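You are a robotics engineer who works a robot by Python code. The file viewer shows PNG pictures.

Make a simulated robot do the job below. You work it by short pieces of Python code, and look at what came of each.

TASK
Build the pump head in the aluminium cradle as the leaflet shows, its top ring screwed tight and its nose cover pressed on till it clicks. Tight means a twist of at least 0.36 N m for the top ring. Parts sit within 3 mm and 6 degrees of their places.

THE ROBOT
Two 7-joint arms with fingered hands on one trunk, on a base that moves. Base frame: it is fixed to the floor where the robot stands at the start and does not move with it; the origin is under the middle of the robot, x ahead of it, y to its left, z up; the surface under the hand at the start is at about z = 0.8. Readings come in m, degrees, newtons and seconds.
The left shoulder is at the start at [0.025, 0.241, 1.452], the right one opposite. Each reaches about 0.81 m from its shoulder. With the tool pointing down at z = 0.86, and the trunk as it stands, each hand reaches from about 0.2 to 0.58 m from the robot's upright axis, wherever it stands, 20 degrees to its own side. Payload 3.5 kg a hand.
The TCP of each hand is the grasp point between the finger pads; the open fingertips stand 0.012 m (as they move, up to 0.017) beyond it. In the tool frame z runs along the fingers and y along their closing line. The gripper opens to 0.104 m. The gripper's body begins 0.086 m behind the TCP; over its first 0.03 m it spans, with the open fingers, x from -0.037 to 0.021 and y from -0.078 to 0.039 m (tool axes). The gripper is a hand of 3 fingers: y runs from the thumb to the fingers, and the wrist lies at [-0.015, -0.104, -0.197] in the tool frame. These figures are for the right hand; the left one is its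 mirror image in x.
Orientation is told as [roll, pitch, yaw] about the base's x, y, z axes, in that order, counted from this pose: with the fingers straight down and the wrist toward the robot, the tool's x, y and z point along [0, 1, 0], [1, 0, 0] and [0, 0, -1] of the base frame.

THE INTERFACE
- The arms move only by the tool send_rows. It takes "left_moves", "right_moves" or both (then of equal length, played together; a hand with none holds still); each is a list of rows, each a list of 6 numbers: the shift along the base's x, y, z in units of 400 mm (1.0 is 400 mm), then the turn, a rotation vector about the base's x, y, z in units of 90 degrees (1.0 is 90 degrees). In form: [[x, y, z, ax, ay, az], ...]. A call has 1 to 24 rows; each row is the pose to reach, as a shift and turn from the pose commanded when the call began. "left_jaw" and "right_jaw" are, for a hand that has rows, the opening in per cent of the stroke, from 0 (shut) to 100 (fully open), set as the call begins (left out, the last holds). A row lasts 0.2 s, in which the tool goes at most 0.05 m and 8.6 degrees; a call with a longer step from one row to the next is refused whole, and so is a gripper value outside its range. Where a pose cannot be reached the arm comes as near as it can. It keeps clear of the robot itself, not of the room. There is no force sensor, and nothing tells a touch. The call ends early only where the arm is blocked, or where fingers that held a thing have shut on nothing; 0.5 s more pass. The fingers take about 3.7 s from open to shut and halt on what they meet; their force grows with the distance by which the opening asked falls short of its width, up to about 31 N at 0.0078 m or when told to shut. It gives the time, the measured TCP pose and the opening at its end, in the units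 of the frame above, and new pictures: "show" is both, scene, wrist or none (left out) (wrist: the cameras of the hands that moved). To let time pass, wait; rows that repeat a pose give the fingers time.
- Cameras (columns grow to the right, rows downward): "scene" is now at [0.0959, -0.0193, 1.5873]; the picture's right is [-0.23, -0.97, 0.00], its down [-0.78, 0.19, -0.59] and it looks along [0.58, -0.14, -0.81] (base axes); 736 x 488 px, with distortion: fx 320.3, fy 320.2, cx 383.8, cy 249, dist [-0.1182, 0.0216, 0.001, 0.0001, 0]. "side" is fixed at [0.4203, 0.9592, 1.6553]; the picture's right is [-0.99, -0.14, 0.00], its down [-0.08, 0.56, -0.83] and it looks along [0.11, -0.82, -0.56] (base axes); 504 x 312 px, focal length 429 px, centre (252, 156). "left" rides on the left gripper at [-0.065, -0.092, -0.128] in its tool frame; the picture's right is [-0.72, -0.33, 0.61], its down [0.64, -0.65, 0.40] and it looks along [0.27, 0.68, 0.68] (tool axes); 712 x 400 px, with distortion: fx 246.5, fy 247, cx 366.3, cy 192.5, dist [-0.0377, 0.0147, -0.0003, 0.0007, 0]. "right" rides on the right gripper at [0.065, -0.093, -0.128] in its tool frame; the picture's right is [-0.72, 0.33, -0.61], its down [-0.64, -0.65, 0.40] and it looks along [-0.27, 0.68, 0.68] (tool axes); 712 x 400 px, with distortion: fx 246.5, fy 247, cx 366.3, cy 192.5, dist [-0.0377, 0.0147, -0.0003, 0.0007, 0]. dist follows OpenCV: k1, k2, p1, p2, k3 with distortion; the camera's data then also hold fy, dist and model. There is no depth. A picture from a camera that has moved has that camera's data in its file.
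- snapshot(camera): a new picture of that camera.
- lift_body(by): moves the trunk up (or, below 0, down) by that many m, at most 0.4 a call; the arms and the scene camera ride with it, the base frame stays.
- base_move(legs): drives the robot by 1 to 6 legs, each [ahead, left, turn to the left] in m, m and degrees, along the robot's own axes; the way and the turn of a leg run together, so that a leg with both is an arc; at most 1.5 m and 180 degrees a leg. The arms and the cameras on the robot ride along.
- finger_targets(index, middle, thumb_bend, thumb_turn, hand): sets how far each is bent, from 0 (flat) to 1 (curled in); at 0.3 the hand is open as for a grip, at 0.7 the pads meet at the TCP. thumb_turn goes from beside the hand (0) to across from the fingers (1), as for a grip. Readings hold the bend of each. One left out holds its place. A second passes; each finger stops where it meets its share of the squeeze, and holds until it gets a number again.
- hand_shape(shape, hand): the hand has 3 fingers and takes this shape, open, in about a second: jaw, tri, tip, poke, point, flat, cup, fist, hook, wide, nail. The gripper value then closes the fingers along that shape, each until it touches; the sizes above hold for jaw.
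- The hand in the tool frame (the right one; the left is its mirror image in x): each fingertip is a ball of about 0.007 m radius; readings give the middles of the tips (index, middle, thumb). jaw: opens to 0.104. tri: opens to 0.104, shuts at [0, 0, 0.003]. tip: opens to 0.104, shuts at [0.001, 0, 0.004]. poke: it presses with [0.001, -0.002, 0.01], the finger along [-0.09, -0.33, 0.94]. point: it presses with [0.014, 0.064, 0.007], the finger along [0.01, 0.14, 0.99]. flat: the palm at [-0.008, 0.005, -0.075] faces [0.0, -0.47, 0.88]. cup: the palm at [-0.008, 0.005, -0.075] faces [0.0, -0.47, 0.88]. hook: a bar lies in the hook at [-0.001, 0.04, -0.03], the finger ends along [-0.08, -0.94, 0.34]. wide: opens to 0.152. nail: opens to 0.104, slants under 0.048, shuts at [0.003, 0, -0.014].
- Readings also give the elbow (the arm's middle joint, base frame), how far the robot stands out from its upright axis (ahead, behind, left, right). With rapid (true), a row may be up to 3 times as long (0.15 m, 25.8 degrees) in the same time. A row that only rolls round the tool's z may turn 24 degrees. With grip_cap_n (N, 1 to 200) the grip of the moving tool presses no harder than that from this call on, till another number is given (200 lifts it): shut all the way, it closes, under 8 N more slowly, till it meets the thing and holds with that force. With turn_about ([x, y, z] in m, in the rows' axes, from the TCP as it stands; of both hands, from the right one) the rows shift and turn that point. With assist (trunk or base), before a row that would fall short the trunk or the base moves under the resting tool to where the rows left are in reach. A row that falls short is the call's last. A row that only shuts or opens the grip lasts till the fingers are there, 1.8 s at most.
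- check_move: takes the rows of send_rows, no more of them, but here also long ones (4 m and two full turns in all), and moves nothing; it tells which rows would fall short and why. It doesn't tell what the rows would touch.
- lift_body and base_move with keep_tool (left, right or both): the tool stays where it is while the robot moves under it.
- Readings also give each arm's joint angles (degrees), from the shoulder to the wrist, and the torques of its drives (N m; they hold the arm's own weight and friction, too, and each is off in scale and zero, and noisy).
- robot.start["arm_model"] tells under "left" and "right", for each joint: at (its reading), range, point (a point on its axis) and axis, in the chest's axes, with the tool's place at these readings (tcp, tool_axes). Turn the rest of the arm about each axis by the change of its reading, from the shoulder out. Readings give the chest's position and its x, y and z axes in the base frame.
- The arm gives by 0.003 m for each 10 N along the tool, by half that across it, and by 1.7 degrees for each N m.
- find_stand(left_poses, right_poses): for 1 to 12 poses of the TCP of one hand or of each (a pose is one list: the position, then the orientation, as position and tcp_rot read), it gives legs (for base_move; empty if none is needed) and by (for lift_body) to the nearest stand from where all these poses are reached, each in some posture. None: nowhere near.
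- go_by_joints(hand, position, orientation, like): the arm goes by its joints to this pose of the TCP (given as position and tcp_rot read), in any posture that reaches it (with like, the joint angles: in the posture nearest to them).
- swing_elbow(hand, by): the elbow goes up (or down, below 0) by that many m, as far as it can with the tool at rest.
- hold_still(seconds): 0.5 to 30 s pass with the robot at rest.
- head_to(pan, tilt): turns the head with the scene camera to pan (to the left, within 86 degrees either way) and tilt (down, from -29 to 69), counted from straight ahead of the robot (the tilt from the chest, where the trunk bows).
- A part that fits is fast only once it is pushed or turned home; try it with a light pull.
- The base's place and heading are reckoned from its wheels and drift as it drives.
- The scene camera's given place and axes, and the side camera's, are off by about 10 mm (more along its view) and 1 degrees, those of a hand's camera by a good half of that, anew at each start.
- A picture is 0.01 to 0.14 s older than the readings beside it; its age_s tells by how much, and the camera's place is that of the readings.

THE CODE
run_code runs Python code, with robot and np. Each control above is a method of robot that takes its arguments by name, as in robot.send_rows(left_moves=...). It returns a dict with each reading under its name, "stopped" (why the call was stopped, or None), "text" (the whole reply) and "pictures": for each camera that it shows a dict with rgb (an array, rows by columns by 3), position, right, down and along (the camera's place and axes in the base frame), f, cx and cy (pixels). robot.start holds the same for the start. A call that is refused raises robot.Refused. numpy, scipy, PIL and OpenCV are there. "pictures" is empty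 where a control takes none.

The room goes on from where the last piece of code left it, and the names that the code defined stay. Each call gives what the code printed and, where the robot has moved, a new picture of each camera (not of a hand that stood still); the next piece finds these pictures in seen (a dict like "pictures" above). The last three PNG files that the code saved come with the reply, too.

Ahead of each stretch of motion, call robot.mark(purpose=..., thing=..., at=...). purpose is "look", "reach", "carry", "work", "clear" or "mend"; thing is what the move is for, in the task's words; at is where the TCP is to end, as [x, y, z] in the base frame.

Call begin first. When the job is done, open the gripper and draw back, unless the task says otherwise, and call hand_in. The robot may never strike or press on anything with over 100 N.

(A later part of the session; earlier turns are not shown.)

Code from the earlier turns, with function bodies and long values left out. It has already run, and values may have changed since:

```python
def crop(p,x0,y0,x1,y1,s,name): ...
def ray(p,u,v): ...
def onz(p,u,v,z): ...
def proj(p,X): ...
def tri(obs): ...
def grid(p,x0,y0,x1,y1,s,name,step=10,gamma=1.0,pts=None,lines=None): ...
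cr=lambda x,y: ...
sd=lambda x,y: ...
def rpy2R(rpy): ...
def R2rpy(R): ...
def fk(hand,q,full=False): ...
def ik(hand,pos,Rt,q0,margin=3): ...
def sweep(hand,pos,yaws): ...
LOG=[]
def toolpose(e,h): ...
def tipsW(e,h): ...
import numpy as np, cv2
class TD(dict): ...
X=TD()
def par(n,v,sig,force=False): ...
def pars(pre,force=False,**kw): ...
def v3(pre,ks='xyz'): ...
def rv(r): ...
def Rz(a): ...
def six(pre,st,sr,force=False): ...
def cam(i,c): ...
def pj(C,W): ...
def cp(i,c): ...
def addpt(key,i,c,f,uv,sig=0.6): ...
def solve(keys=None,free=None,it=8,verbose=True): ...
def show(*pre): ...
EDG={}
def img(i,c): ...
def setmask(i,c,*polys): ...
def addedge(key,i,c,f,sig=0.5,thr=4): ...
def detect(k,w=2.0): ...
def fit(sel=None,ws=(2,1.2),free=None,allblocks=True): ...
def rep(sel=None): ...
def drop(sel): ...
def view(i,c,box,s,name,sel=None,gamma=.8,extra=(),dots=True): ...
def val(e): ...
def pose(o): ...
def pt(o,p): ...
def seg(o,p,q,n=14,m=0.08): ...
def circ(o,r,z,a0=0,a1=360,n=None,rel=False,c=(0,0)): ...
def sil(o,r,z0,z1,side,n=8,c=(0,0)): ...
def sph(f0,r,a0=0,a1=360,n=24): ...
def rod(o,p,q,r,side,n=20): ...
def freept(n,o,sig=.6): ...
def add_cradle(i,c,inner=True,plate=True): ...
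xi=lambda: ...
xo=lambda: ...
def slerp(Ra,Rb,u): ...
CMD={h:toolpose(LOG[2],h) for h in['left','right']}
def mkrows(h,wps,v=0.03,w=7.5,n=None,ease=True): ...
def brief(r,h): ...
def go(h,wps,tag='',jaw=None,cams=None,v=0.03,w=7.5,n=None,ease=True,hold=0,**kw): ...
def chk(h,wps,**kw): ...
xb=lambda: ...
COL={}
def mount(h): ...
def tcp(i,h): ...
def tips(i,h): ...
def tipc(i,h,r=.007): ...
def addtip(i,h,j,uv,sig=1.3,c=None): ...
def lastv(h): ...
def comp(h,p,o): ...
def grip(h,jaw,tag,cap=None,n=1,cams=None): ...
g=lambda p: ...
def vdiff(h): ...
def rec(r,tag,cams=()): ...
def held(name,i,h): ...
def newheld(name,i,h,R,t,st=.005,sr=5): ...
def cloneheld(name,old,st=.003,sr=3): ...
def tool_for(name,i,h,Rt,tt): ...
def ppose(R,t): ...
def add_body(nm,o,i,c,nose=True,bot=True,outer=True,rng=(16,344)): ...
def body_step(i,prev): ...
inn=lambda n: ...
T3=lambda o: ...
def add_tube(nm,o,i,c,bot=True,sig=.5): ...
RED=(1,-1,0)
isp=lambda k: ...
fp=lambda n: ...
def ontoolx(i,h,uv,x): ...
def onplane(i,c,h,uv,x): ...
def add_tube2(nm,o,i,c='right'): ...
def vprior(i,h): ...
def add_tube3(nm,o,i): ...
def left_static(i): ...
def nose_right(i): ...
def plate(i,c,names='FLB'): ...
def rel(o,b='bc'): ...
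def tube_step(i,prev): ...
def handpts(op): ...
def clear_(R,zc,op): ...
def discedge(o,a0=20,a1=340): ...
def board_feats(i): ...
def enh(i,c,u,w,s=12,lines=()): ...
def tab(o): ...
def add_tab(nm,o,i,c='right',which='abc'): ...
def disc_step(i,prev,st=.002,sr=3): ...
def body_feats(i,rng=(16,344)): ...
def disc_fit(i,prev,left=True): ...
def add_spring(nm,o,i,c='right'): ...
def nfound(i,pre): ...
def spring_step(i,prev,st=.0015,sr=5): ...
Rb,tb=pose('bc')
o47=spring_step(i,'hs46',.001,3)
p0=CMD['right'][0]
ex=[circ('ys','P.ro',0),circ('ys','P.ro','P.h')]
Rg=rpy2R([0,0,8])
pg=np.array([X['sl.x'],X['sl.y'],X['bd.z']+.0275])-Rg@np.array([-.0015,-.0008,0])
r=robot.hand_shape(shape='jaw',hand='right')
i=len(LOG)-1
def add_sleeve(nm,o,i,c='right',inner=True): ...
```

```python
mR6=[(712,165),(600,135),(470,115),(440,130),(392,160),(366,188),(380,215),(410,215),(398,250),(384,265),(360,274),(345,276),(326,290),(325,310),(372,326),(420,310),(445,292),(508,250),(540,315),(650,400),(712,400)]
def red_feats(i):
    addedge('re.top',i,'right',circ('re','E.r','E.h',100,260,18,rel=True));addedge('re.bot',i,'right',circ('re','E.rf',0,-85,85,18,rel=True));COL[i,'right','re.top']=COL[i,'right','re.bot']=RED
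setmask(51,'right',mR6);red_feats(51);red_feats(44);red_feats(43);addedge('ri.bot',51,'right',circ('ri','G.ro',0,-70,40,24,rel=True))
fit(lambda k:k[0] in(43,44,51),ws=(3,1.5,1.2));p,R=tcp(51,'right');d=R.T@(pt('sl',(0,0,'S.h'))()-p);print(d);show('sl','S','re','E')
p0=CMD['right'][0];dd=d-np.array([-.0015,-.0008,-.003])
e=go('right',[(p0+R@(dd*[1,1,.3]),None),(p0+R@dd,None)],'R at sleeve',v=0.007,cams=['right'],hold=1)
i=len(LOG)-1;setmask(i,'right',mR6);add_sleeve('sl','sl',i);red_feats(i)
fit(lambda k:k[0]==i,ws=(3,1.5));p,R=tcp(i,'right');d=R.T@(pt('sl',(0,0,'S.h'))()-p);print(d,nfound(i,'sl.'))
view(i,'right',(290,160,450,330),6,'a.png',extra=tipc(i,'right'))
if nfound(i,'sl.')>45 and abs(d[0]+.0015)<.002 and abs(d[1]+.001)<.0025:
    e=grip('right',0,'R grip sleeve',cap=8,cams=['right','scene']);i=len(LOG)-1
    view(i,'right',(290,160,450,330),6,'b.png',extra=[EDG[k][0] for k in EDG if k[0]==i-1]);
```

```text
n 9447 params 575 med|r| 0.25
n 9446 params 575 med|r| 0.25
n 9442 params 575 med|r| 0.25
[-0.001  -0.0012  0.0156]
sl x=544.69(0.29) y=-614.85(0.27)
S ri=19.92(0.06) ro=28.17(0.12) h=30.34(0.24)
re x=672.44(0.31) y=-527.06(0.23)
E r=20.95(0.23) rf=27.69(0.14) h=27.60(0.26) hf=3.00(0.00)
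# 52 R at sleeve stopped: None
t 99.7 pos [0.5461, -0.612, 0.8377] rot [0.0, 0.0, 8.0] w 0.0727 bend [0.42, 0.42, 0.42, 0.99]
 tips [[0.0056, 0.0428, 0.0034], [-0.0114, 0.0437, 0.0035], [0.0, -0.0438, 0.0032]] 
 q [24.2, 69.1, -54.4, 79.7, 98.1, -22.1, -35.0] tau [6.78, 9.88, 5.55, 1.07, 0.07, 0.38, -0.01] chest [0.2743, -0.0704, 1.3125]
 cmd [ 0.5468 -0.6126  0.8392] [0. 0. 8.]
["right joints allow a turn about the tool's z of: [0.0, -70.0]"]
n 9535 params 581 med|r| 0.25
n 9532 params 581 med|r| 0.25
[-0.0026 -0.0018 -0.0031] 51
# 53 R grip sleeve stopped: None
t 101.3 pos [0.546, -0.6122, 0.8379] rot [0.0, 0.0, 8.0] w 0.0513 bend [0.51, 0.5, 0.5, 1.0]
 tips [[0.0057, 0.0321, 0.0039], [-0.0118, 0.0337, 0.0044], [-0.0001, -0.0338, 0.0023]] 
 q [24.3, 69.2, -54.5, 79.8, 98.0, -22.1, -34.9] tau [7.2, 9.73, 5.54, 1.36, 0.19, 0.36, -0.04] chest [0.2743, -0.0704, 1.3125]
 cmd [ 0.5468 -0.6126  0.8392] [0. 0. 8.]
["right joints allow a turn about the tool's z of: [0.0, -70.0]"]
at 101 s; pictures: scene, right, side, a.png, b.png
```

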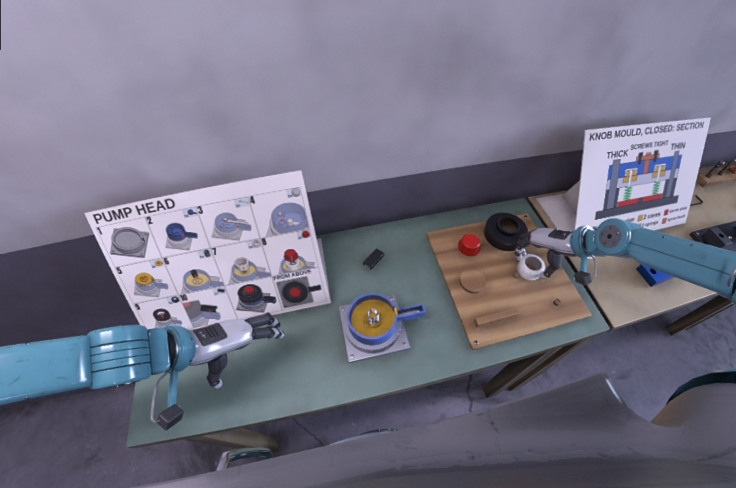

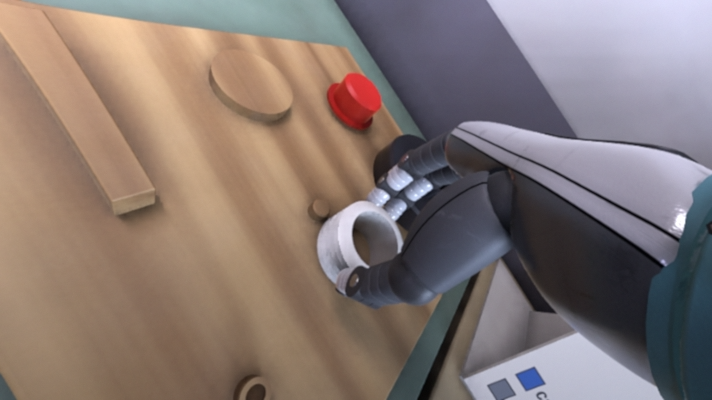

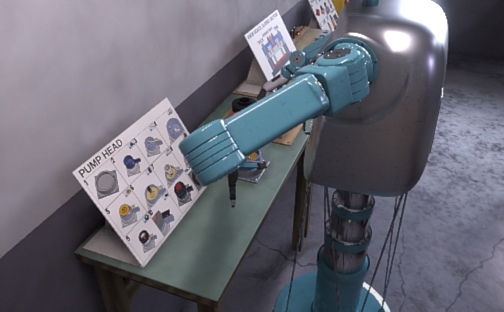

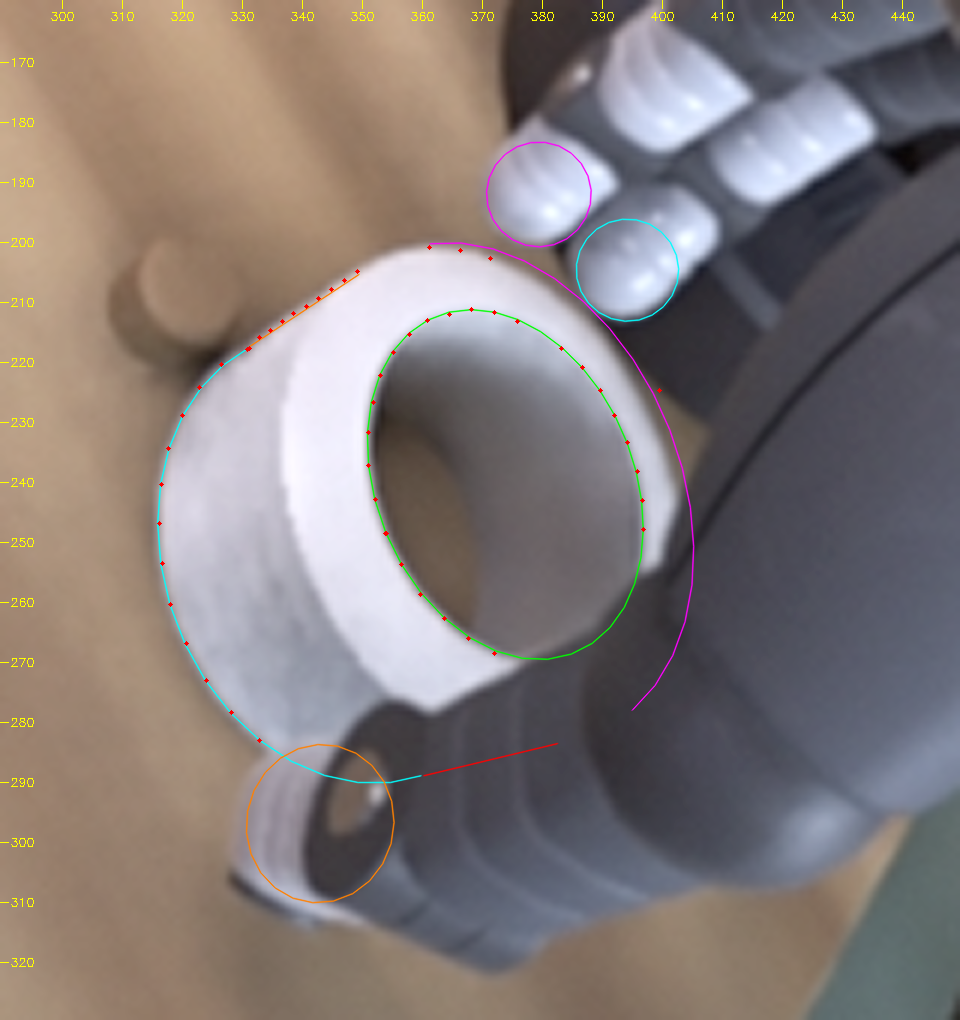

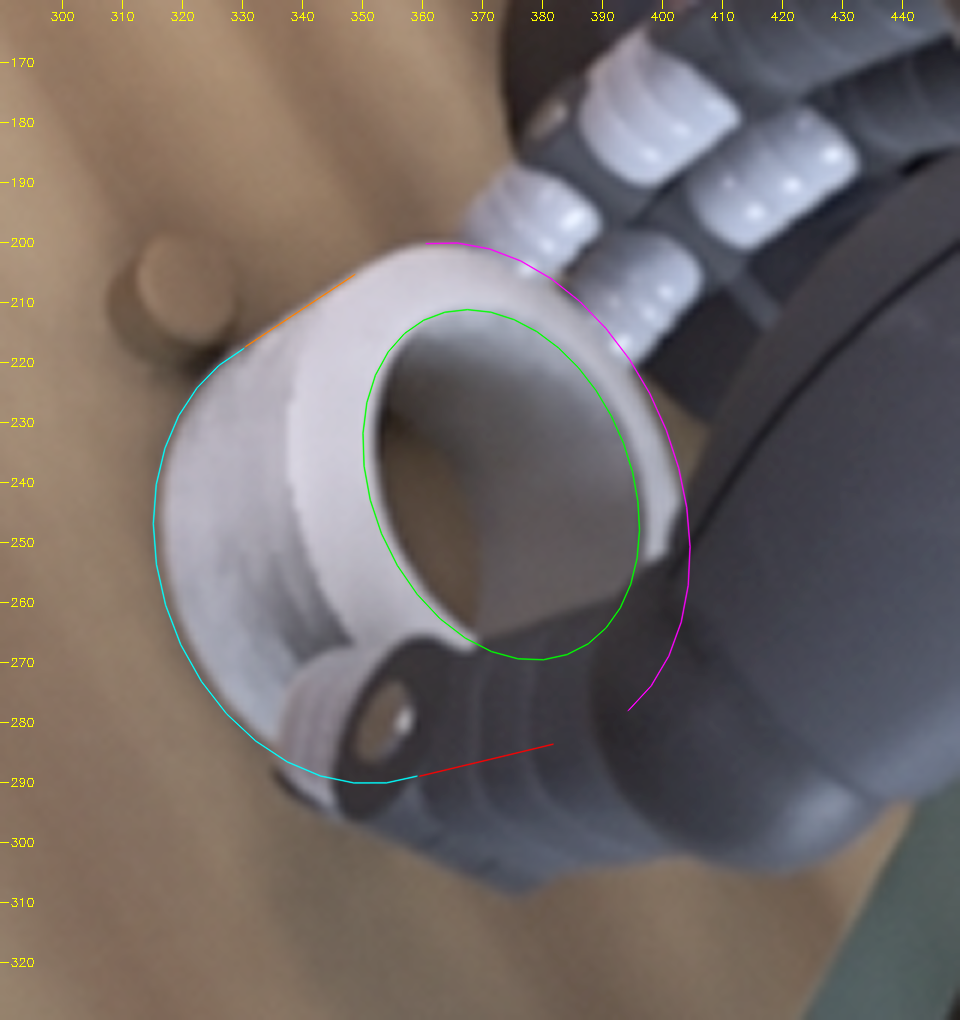

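```python
import inspect
print(LOG[53]['text'])
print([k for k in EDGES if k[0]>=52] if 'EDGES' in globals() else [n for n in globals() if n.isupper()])
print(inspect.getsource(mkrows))
view(53,'right',(250,50,600,350),3,'a.png')
view(53,'scene',(200,150,560,420),3,'b.png')
```

```text
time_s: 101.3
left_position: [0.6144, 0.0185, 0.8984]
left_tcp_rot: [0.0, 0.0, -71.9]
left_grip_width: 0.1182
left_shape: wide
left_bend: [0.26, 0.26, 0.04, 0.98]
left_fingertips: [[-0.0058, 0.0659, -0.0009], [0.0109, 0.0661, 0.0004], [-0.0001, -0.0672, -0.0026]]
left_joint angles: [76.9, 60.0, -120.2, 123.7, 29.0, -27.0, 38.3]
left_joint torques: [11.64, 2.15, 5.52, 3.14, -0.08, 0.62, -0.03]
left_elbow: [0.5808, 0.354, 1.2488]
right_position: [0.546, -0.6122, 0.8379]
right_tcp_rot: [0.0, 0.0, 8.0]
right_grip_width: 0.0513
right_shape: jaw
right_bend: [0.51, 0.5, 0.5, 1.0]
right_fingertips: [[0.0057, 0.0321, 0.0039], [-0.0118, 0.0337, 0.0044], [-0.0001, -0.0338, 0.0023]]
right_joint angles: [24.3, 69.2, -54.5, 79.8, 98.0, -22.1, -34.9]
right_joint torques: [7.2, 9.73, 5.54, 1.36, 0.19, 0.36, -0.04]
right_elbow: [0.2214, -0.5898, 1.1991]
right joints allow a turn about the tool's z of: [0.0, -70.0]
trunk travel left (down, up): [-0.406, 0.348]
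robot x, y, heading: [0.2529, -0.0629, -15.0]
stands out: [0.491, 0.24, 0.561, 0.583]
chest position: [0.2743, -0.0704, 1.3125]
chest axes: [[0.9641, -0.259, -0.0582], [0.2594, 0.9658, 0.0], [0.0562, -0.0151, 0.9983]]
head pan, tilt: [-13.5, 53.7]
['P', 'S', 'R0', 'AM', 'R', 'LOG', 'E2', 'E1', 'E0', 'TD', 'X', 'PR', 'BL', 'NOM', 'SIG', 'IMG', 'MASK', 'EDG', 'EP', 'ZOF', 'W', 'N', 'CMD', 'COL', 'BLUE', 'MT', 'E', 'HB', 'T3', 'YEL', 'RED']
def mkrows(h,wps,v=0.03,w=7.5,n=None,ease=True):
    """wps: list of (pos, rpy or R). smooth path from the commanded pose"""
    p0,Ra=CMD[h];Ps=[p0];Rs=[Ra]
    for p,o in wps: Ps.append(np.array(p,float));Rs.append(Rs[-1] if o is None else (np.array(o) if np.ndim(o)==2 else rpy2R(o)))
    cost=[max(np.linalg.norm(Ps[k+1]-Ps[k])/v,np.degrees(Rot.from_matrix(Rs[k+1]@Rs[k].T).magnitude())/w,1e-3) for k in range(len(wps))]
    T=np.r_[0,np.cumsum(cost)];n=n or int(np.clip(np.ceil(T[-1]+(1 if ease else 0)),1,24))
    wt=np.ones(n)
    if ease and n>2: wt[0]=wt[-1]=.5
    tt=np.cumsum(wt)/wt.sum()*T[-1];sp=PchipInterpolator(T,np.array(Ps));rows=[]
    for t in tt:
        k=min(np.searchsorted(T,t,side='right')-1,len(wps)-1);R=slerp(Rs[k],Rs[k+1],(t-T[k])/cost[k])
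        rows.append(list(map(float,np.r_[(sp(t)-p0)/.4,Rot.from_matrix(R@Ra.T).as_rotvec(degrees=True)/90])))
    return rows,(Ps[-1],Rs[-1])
at 101 s; pictures: a.png, b.png
```

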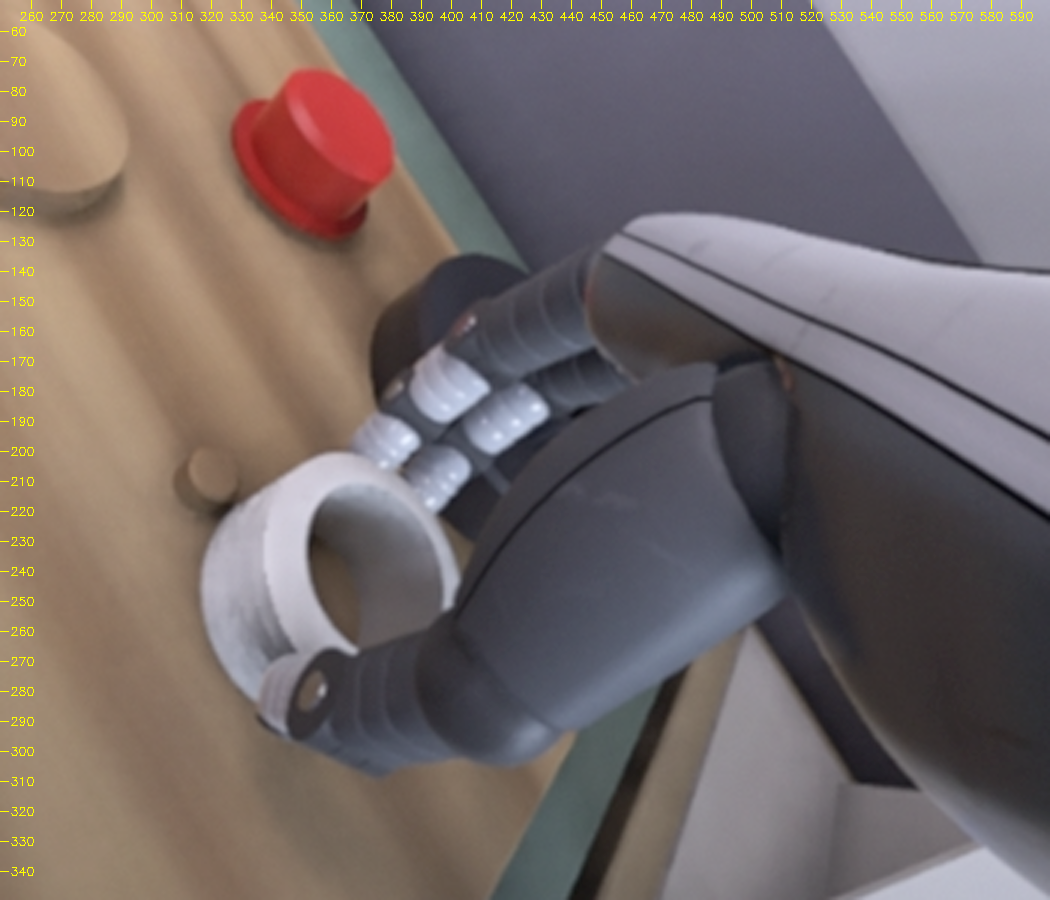

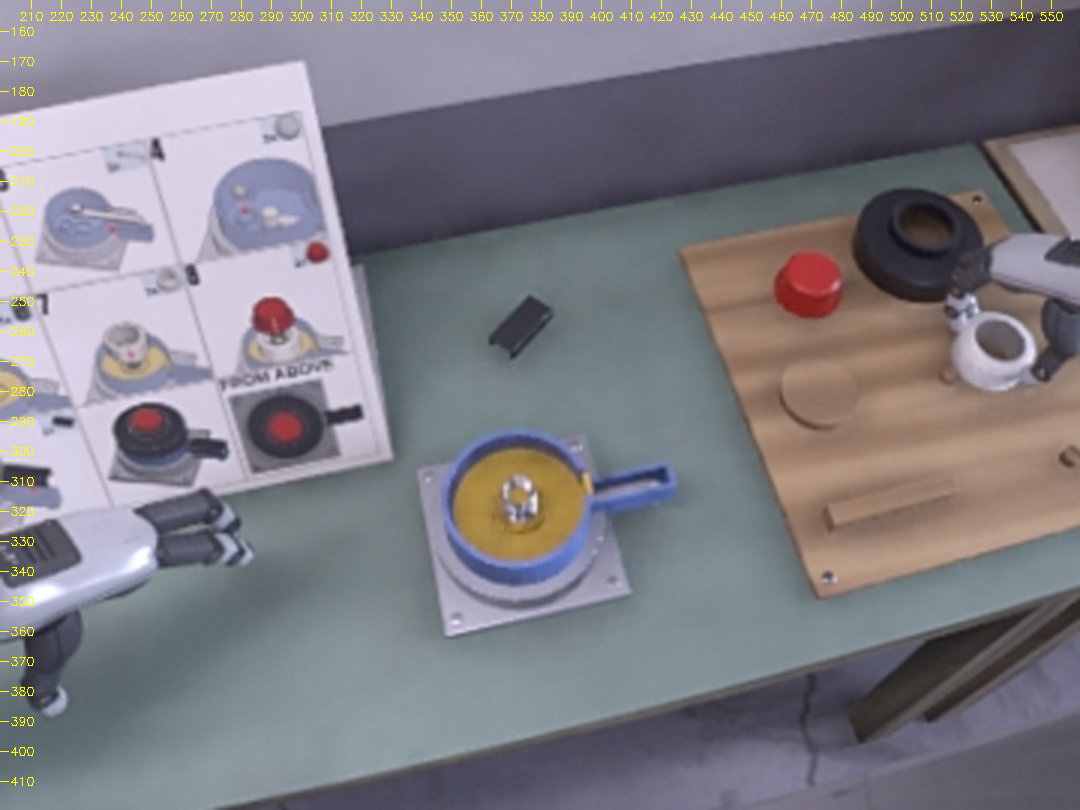

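```python
newheld('hl53',53,'right',*pose('sl'))
Ry,ty=pose('ys'); print(ppose(Ry,ty)); print(ppose(*pose('sl')))
print({k:round(v*1000,2) for k,v in X.items() if k.startswith(('S.','Y.'))})
Rs,ts=pose('sl')
tt=np.array([ty[0],ty[1],0.879])
p,R=tool_for('hl53',53,'right',rv([0,0,-8])@Rs,tt); print(p,R2rpy(R))
pc,Rc=comp('right',p,R); print(pc,R2rpy(Rc))
p0=CMD['right'][0]
wps=[(p0+[0,0.004,0.03],None),(p0*0.75+pc*0.25+[0,0,0.065],[0,0,6]),(p0*0.15+pc*0.85+[0,0,0.03],[0,0,1]),(pc,[0,0,0])]
print([w[0] for w in wps])
chk('right',wps,v=0.035)
```

```text
(array([ 600. , -220.1,  845.3]), array([-104.31,    0.16,    0.07]))
(array([ 544.9, -615. ,  810.6]), array([0., 0., 0.]))
{'Y.r': np.float64(44.83), 'Y.pr': np.float64(7.76), 'Y.ph': np.float64(15.6), 'Y.rr': 15.0, 'Y.rh': 3.0, 'S.ri': np.float64(19.94), 'S.ro': np.float64(28.38), 'S.h': np.float64(29.97), 'Y.t': np.float64(2.85), 'Y.tw': np.float64(7.96), 'Y.th': np.float64(18.14), 'Y.tr': np.float64(48.67), 'Y.ti': 45.0}
[ 0.6022 -0.2222  0.9061] [  0.0374  -0.0128 -90.3977]
[ 0.6024 -0.2223  0.9076] [  0.0302  -0.0516 -90.3662]
[array([ 0.5468, -0.6086,  0.8692]), array([ 0.5607, -0.5151,  0.9213]), array([ 0.594 , -0.2809,  0.9273]), array([ 0.6024, -0.2223,  0.9076])]
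every row is in reach
right fingertips at the last pose, as now bent (base frame): [[0.632, -0.216, 0.903], [0.633, -0.233, 0.903], [0.566, -0.222, 0.904]]
at 101 s; pictures: scene, side
```

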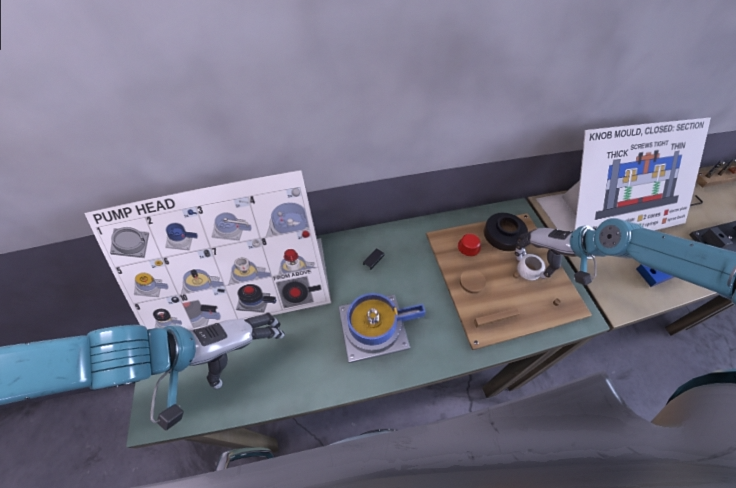

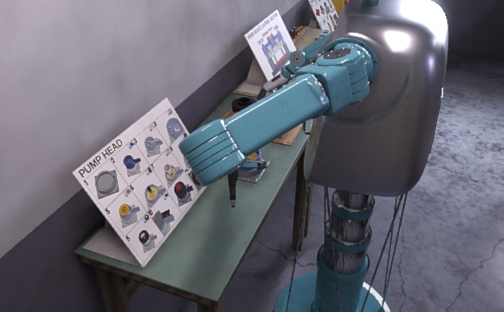

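```python
p,R=tool_for('hl53',53,'right',rv(np.radians([0,0,-8]))@Rs,tt); print(p,R2rpy(R))
pc=p+[0.002,0,0.001]
wps=[(p0+[0,0.003,0.03],None),(p0*0.75+pc*0.25+[0,0,0.06],[0,0,6]),(p0*0.15+pc*0.85+[0,0,0.028],[0,0,1]),(pc,[0,0,0])]
robot.mark(purpose='carry',thing='white sleeve',at=[float(x) for x in (pc[0],pc[1],0.873)])
e=go('right',wps,'R sleeve above spring',cams=['right','left','scene'],v=0.035)
i=len(LOG)-1
view(i,'right',(260,150,480,350),5,'a.png')
view(i,'left',(300,0,460,120),6,'b.png')
view(i,'scene',(320,250,460,370),6,'c.png')
```

```text
[ 0.6021 -0.2179  0.9061] [ 0.0374 -0.0128 -0.0314]
# 54 R sleeve above spring stopped: None
t 104.5 pos [0.6013, -0.2174, 0.9046] rot [-0.2, 0.1, 0.0] w 0.0505 bend [0.51, 0.51, 0.51, 1.0]
 tips [[0.0061, 0.031, 0.0035], [-0.011, 0.0315, 0.0022], [-0.0001, -0.0338, 0.0023]] 
 q [28.9, 27.4, -64.6, 119.0, 5.1, -81.7, 55.0] tau [7.09, 0.56, 3.92, 3.89, -0.45, 0.36, 0.06] chest [0.2743, -0.0703, 1.3126]
 cmd [ 0.6041 -0.2179  0.9071] [0. 0. 0.]
["right joints allow a turn about the tool's z of: [60.0, -240.0]"]
at 105 s; pictures: scene, right, side, a.png, b.png, c.png
```

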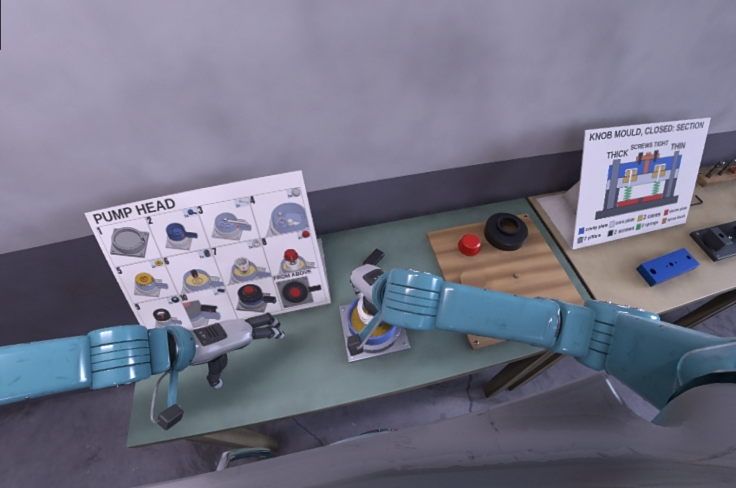

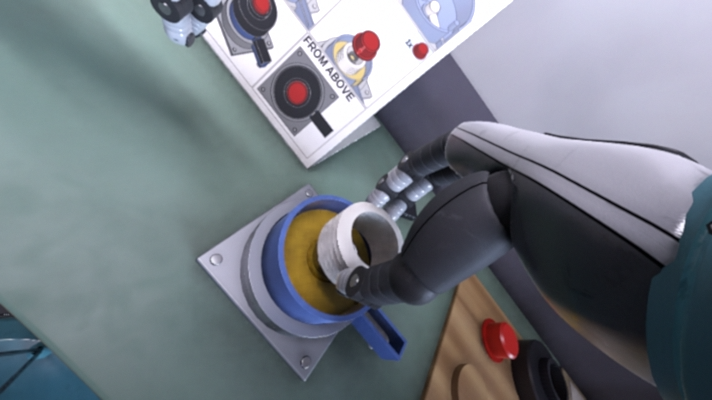

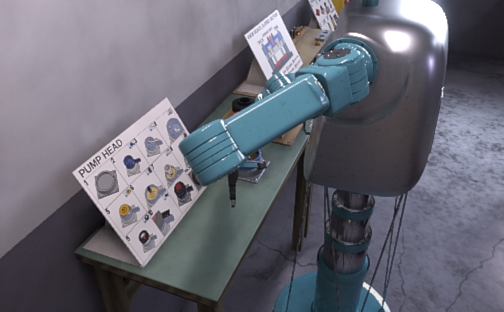

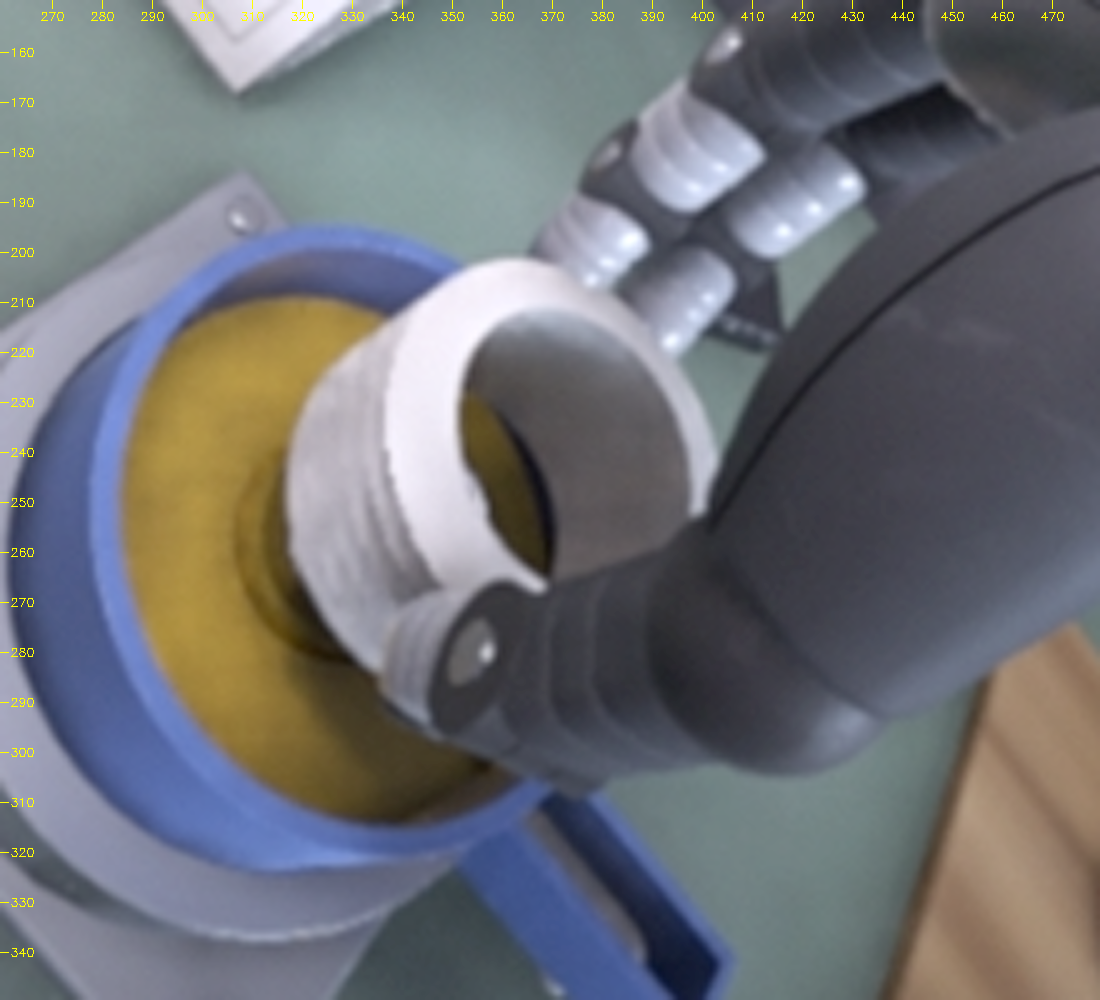

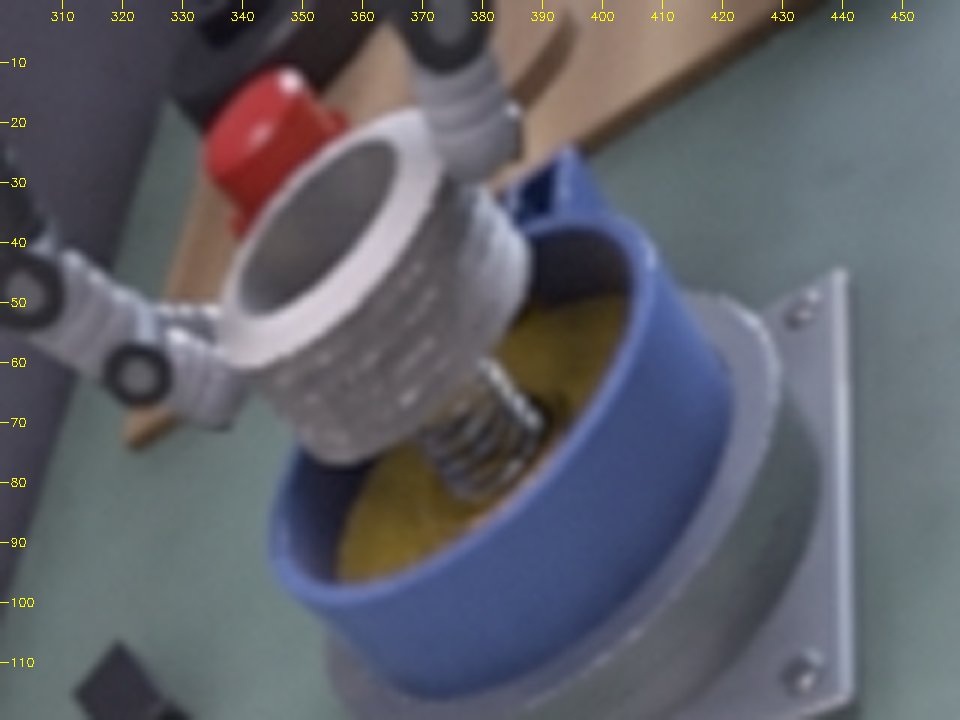

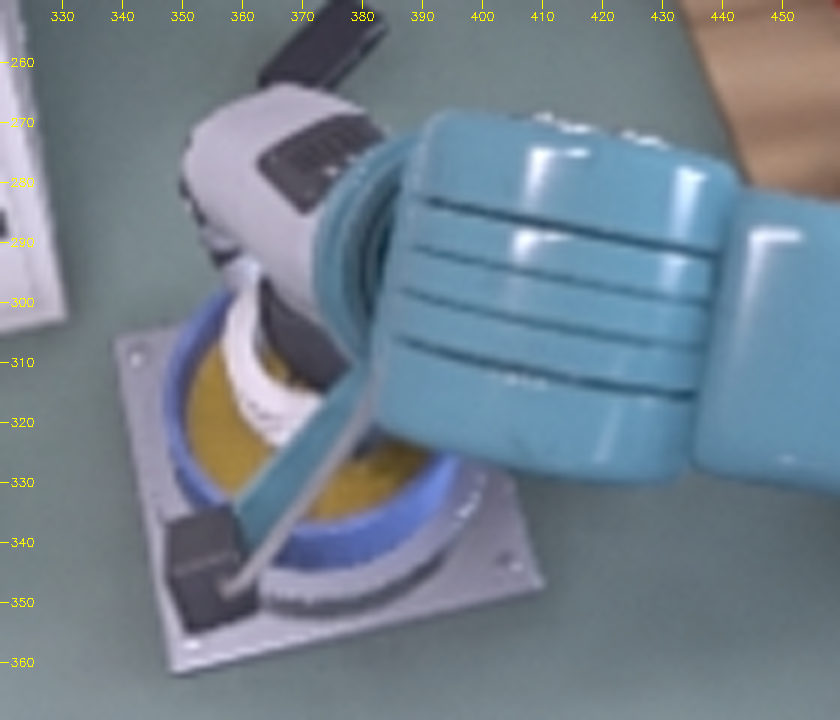

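```python
i=54
mR7=[(712,165),(600,135),(470,115),(440,130),(392,160),(370,185),(364,199),(380,209),(392,222),(410,225),(400,250),(384,262),(360,264),(345,265),(334,280),(336,295),(372,310),(420,306),(445,292),(508,250),(540,315),(650,400),(712,400)]
setmask(i,'right',mR7)
cloneheld('hl54','hl53',.004,6)
o=held('hl54',i,'right')
body_feats(i); left_static(i)
drop(lambda k:k[0]==i and k[1]=='left' and k[2]=='bc.inL')
add_sleeve('hl',o,i,'right',True); add_sleeve('hl',o,i,'left',True)
drop(lambda k:k[0]==i and k[2]=='hl.top')
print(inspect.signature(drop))
view(i,'right',(260,150,480,350),5,'a.png')
view(i,'left',(300,0,460,120),6,'b.png')
```

```text
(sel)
at 105 s; pictures: a.png, b.png
```

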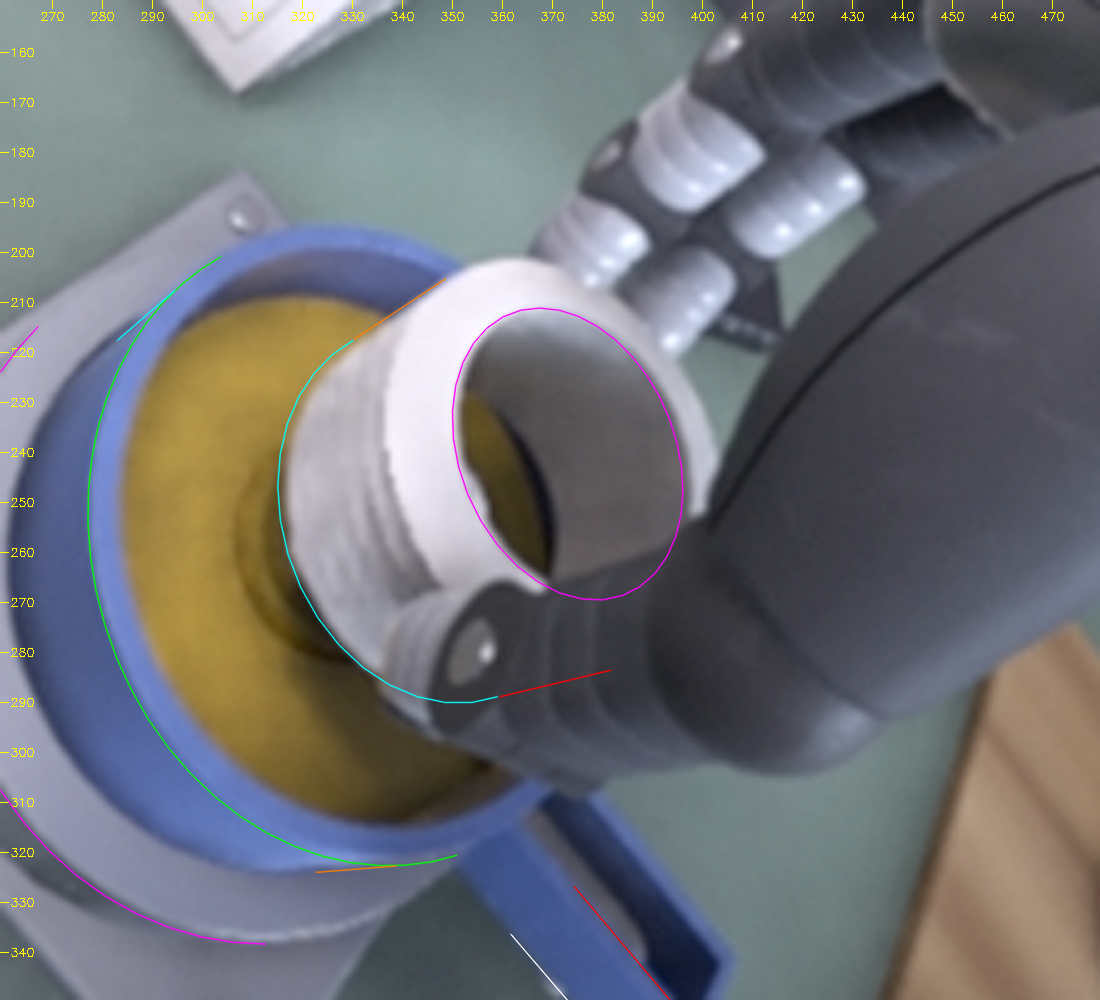

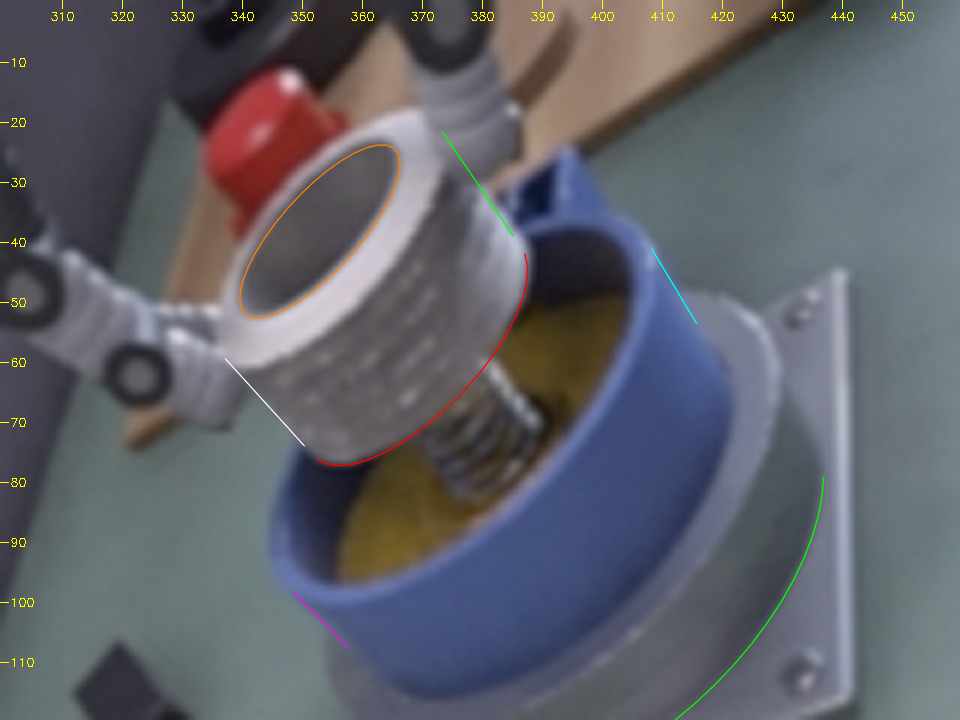

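```python
fit(lambda k:k[0]==54,ws=(3,1.5,1.2))
print(rel(o,'ys'),rel(o,'bc'),ppose(*pose('bc')),ppose(*o()))
nfound(54,'hl')
view(i,'right',(260,150,480,350),5,'a.png')
view(i,'left',(300,0,460,120),6,'b.png')
```

```text
n 9804 params 599 med|r| 0.25
n 9800 params 599 med|r| 0.25
n 9798 params 599 med|r| 0.25
(array([ 1.6, -0.5, 33.2]), array([96.4 ,  0.53, -1.62])) (array([ 2.5, -0.9, 58.3]), array([96.51,  0.43, -1.48])) (array([ 600.5, -219.5,  820.3]), array([-104.41,    0.  ,    0.  ])) (array([ 599.1, -221.7,  878.6]), array([-7.9 ,  0.43, -1.48]))
at 105 s; pictures: a.png, b.png
```

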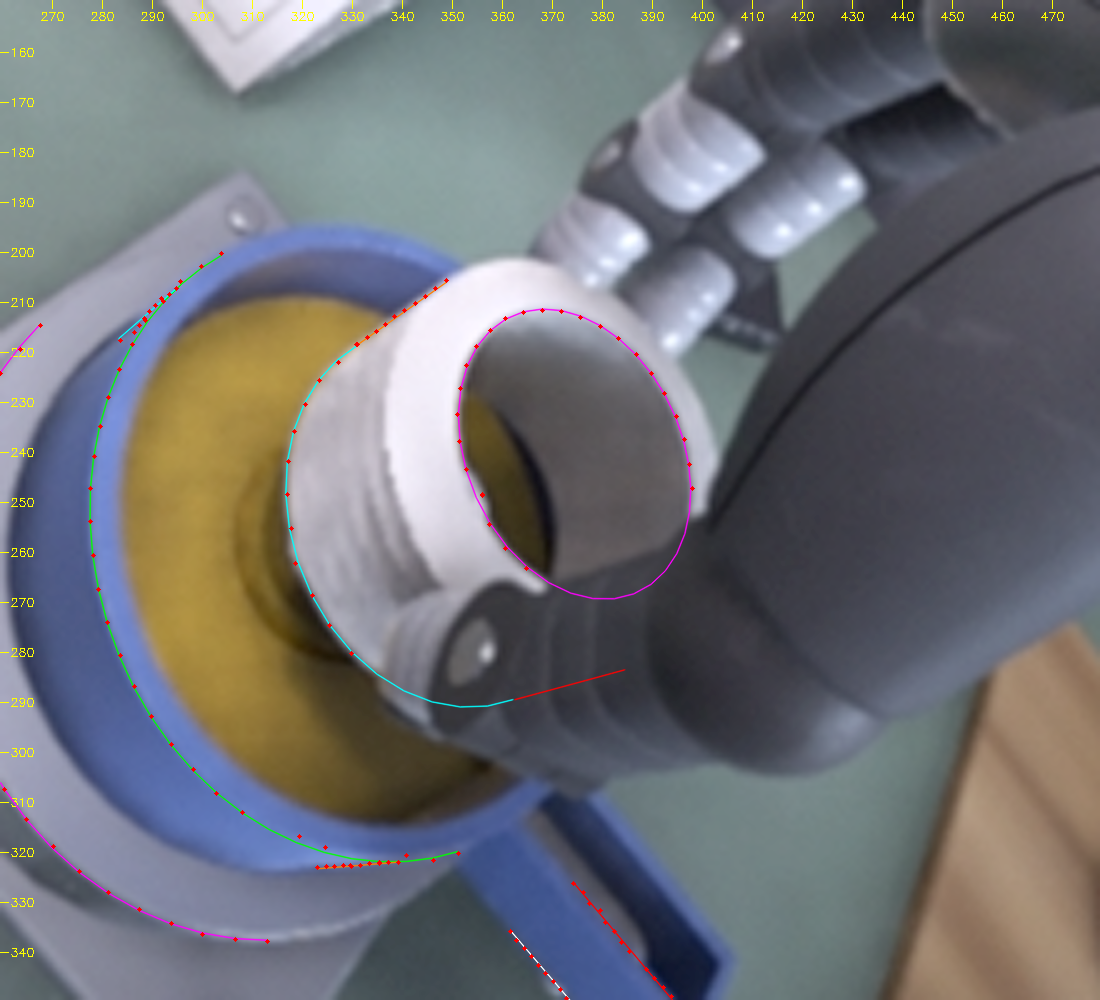

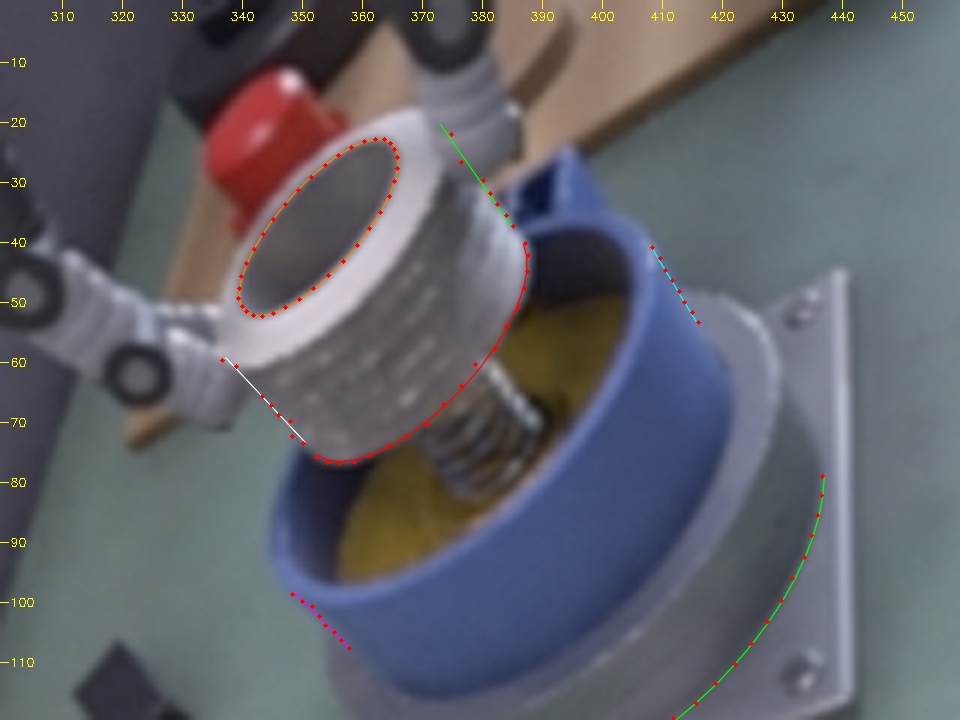

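```python
Ry,ty=pose('ys'); Ro,to=o()
def level(R):
    z=R[:,2];ax=np.cross(z,[0,0,1]);s=np.linalg.norm(ax)
    return rv(ax/s*np.arcsin(s))@R if s>1e-9 else R
p,R=tool_for('hl54',54,'right',level(Ro),ty+[0,0,0.0055])
pc,Rc=comp('right',p,R);print(p,R2rpy(R),pc,R2rpy(Rc))
e=go('right',[(pc+[0,0,0.02],Rc),(pc,Rc)],'R sleeve low',cams=['right','left'],v=0.008)
i=len(LOG)-1
setmask(i,'right',mR7)
cloneheld('hl55','hl54',.001,1.5)
o=held('hl55',i,'right')
body_feats(i); left_static(i)
drop(lambda k:k[0]==i and k[1]=='left' and k[2]=='bc.inL')
add_sleeve('hl',o,i,'right',True); add_sleeve('hl',o,i,'left',True)
drop(lambda k:k[0]==i and k[2]=='hl.top')
drop(lambda k:k[0]==i and k[1]=='left' and k[2]=='hl.bot')
fit(lambda k:k[0]==i,ws=(3,1.5,1.2))
print(rel(o,'ys'),rel(o,'bc'),ppose(*pose('bc')),ppose(*o()))
view(i,'right',(260,150,480,350),5,'a.png')
view(i,'left',(300,0,460,120),6,'b.png')
```

```text
[ 0.6016 -0.217   0.8775] [ 1.1673 -0.5884  0.0699] [ 0.6047 -0.217   0.8794] [ 1.4048 -0.6314 -0.0093]
# 55 R sleeve low stopped: None
t 105.9 pos [0.6016, -0.2184, 0.8796] rot [1.2, -0.6, 0.1] w 0.0505 bend [0.51, 0.51, 0.51, 1.0]
 tips [[0.0061, 0.031, 0.0035], [-0.011, 0.0315, 0.0022], [-0.0001, -0.0338, 0.0023]] 
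 q [26.4, 27.9, -65.0, 115.0, 2.9, -75.0, 56.0] tau [7.13, 0.45, 3.99, 4.44, -0.45, 0.41, 0.03] chest [0.2743, -0.0704, 1.3125]
 cmd [ 0.6047 -0.217   0.8794] [ 1.4 -0.6 -0. ]
["right joints allow a turn about the tool's z of: [70.0, -230.0]"]
n 10053 params 617 med|r| 0.25
n 10050 params 617 med|r| 0.25
n 10049 params 617 med|r| 0.25
(array([0.4, 1.3, 6.6]), array([96.44, -0.43, -0.25])) (array([ 1.1,  0.9, 31.7]), array([96.56, -0.54, -0.13])) (array([ 600.5, -219.5,  820.3]), array([-104.42,    0.  ,    0.  ])) (array([ 601.1, -220.8,  852. ]), array([-7.86, -0.54, -0.13]))
at 106 s; pictures: scene, right, side, a.png, b.png
```

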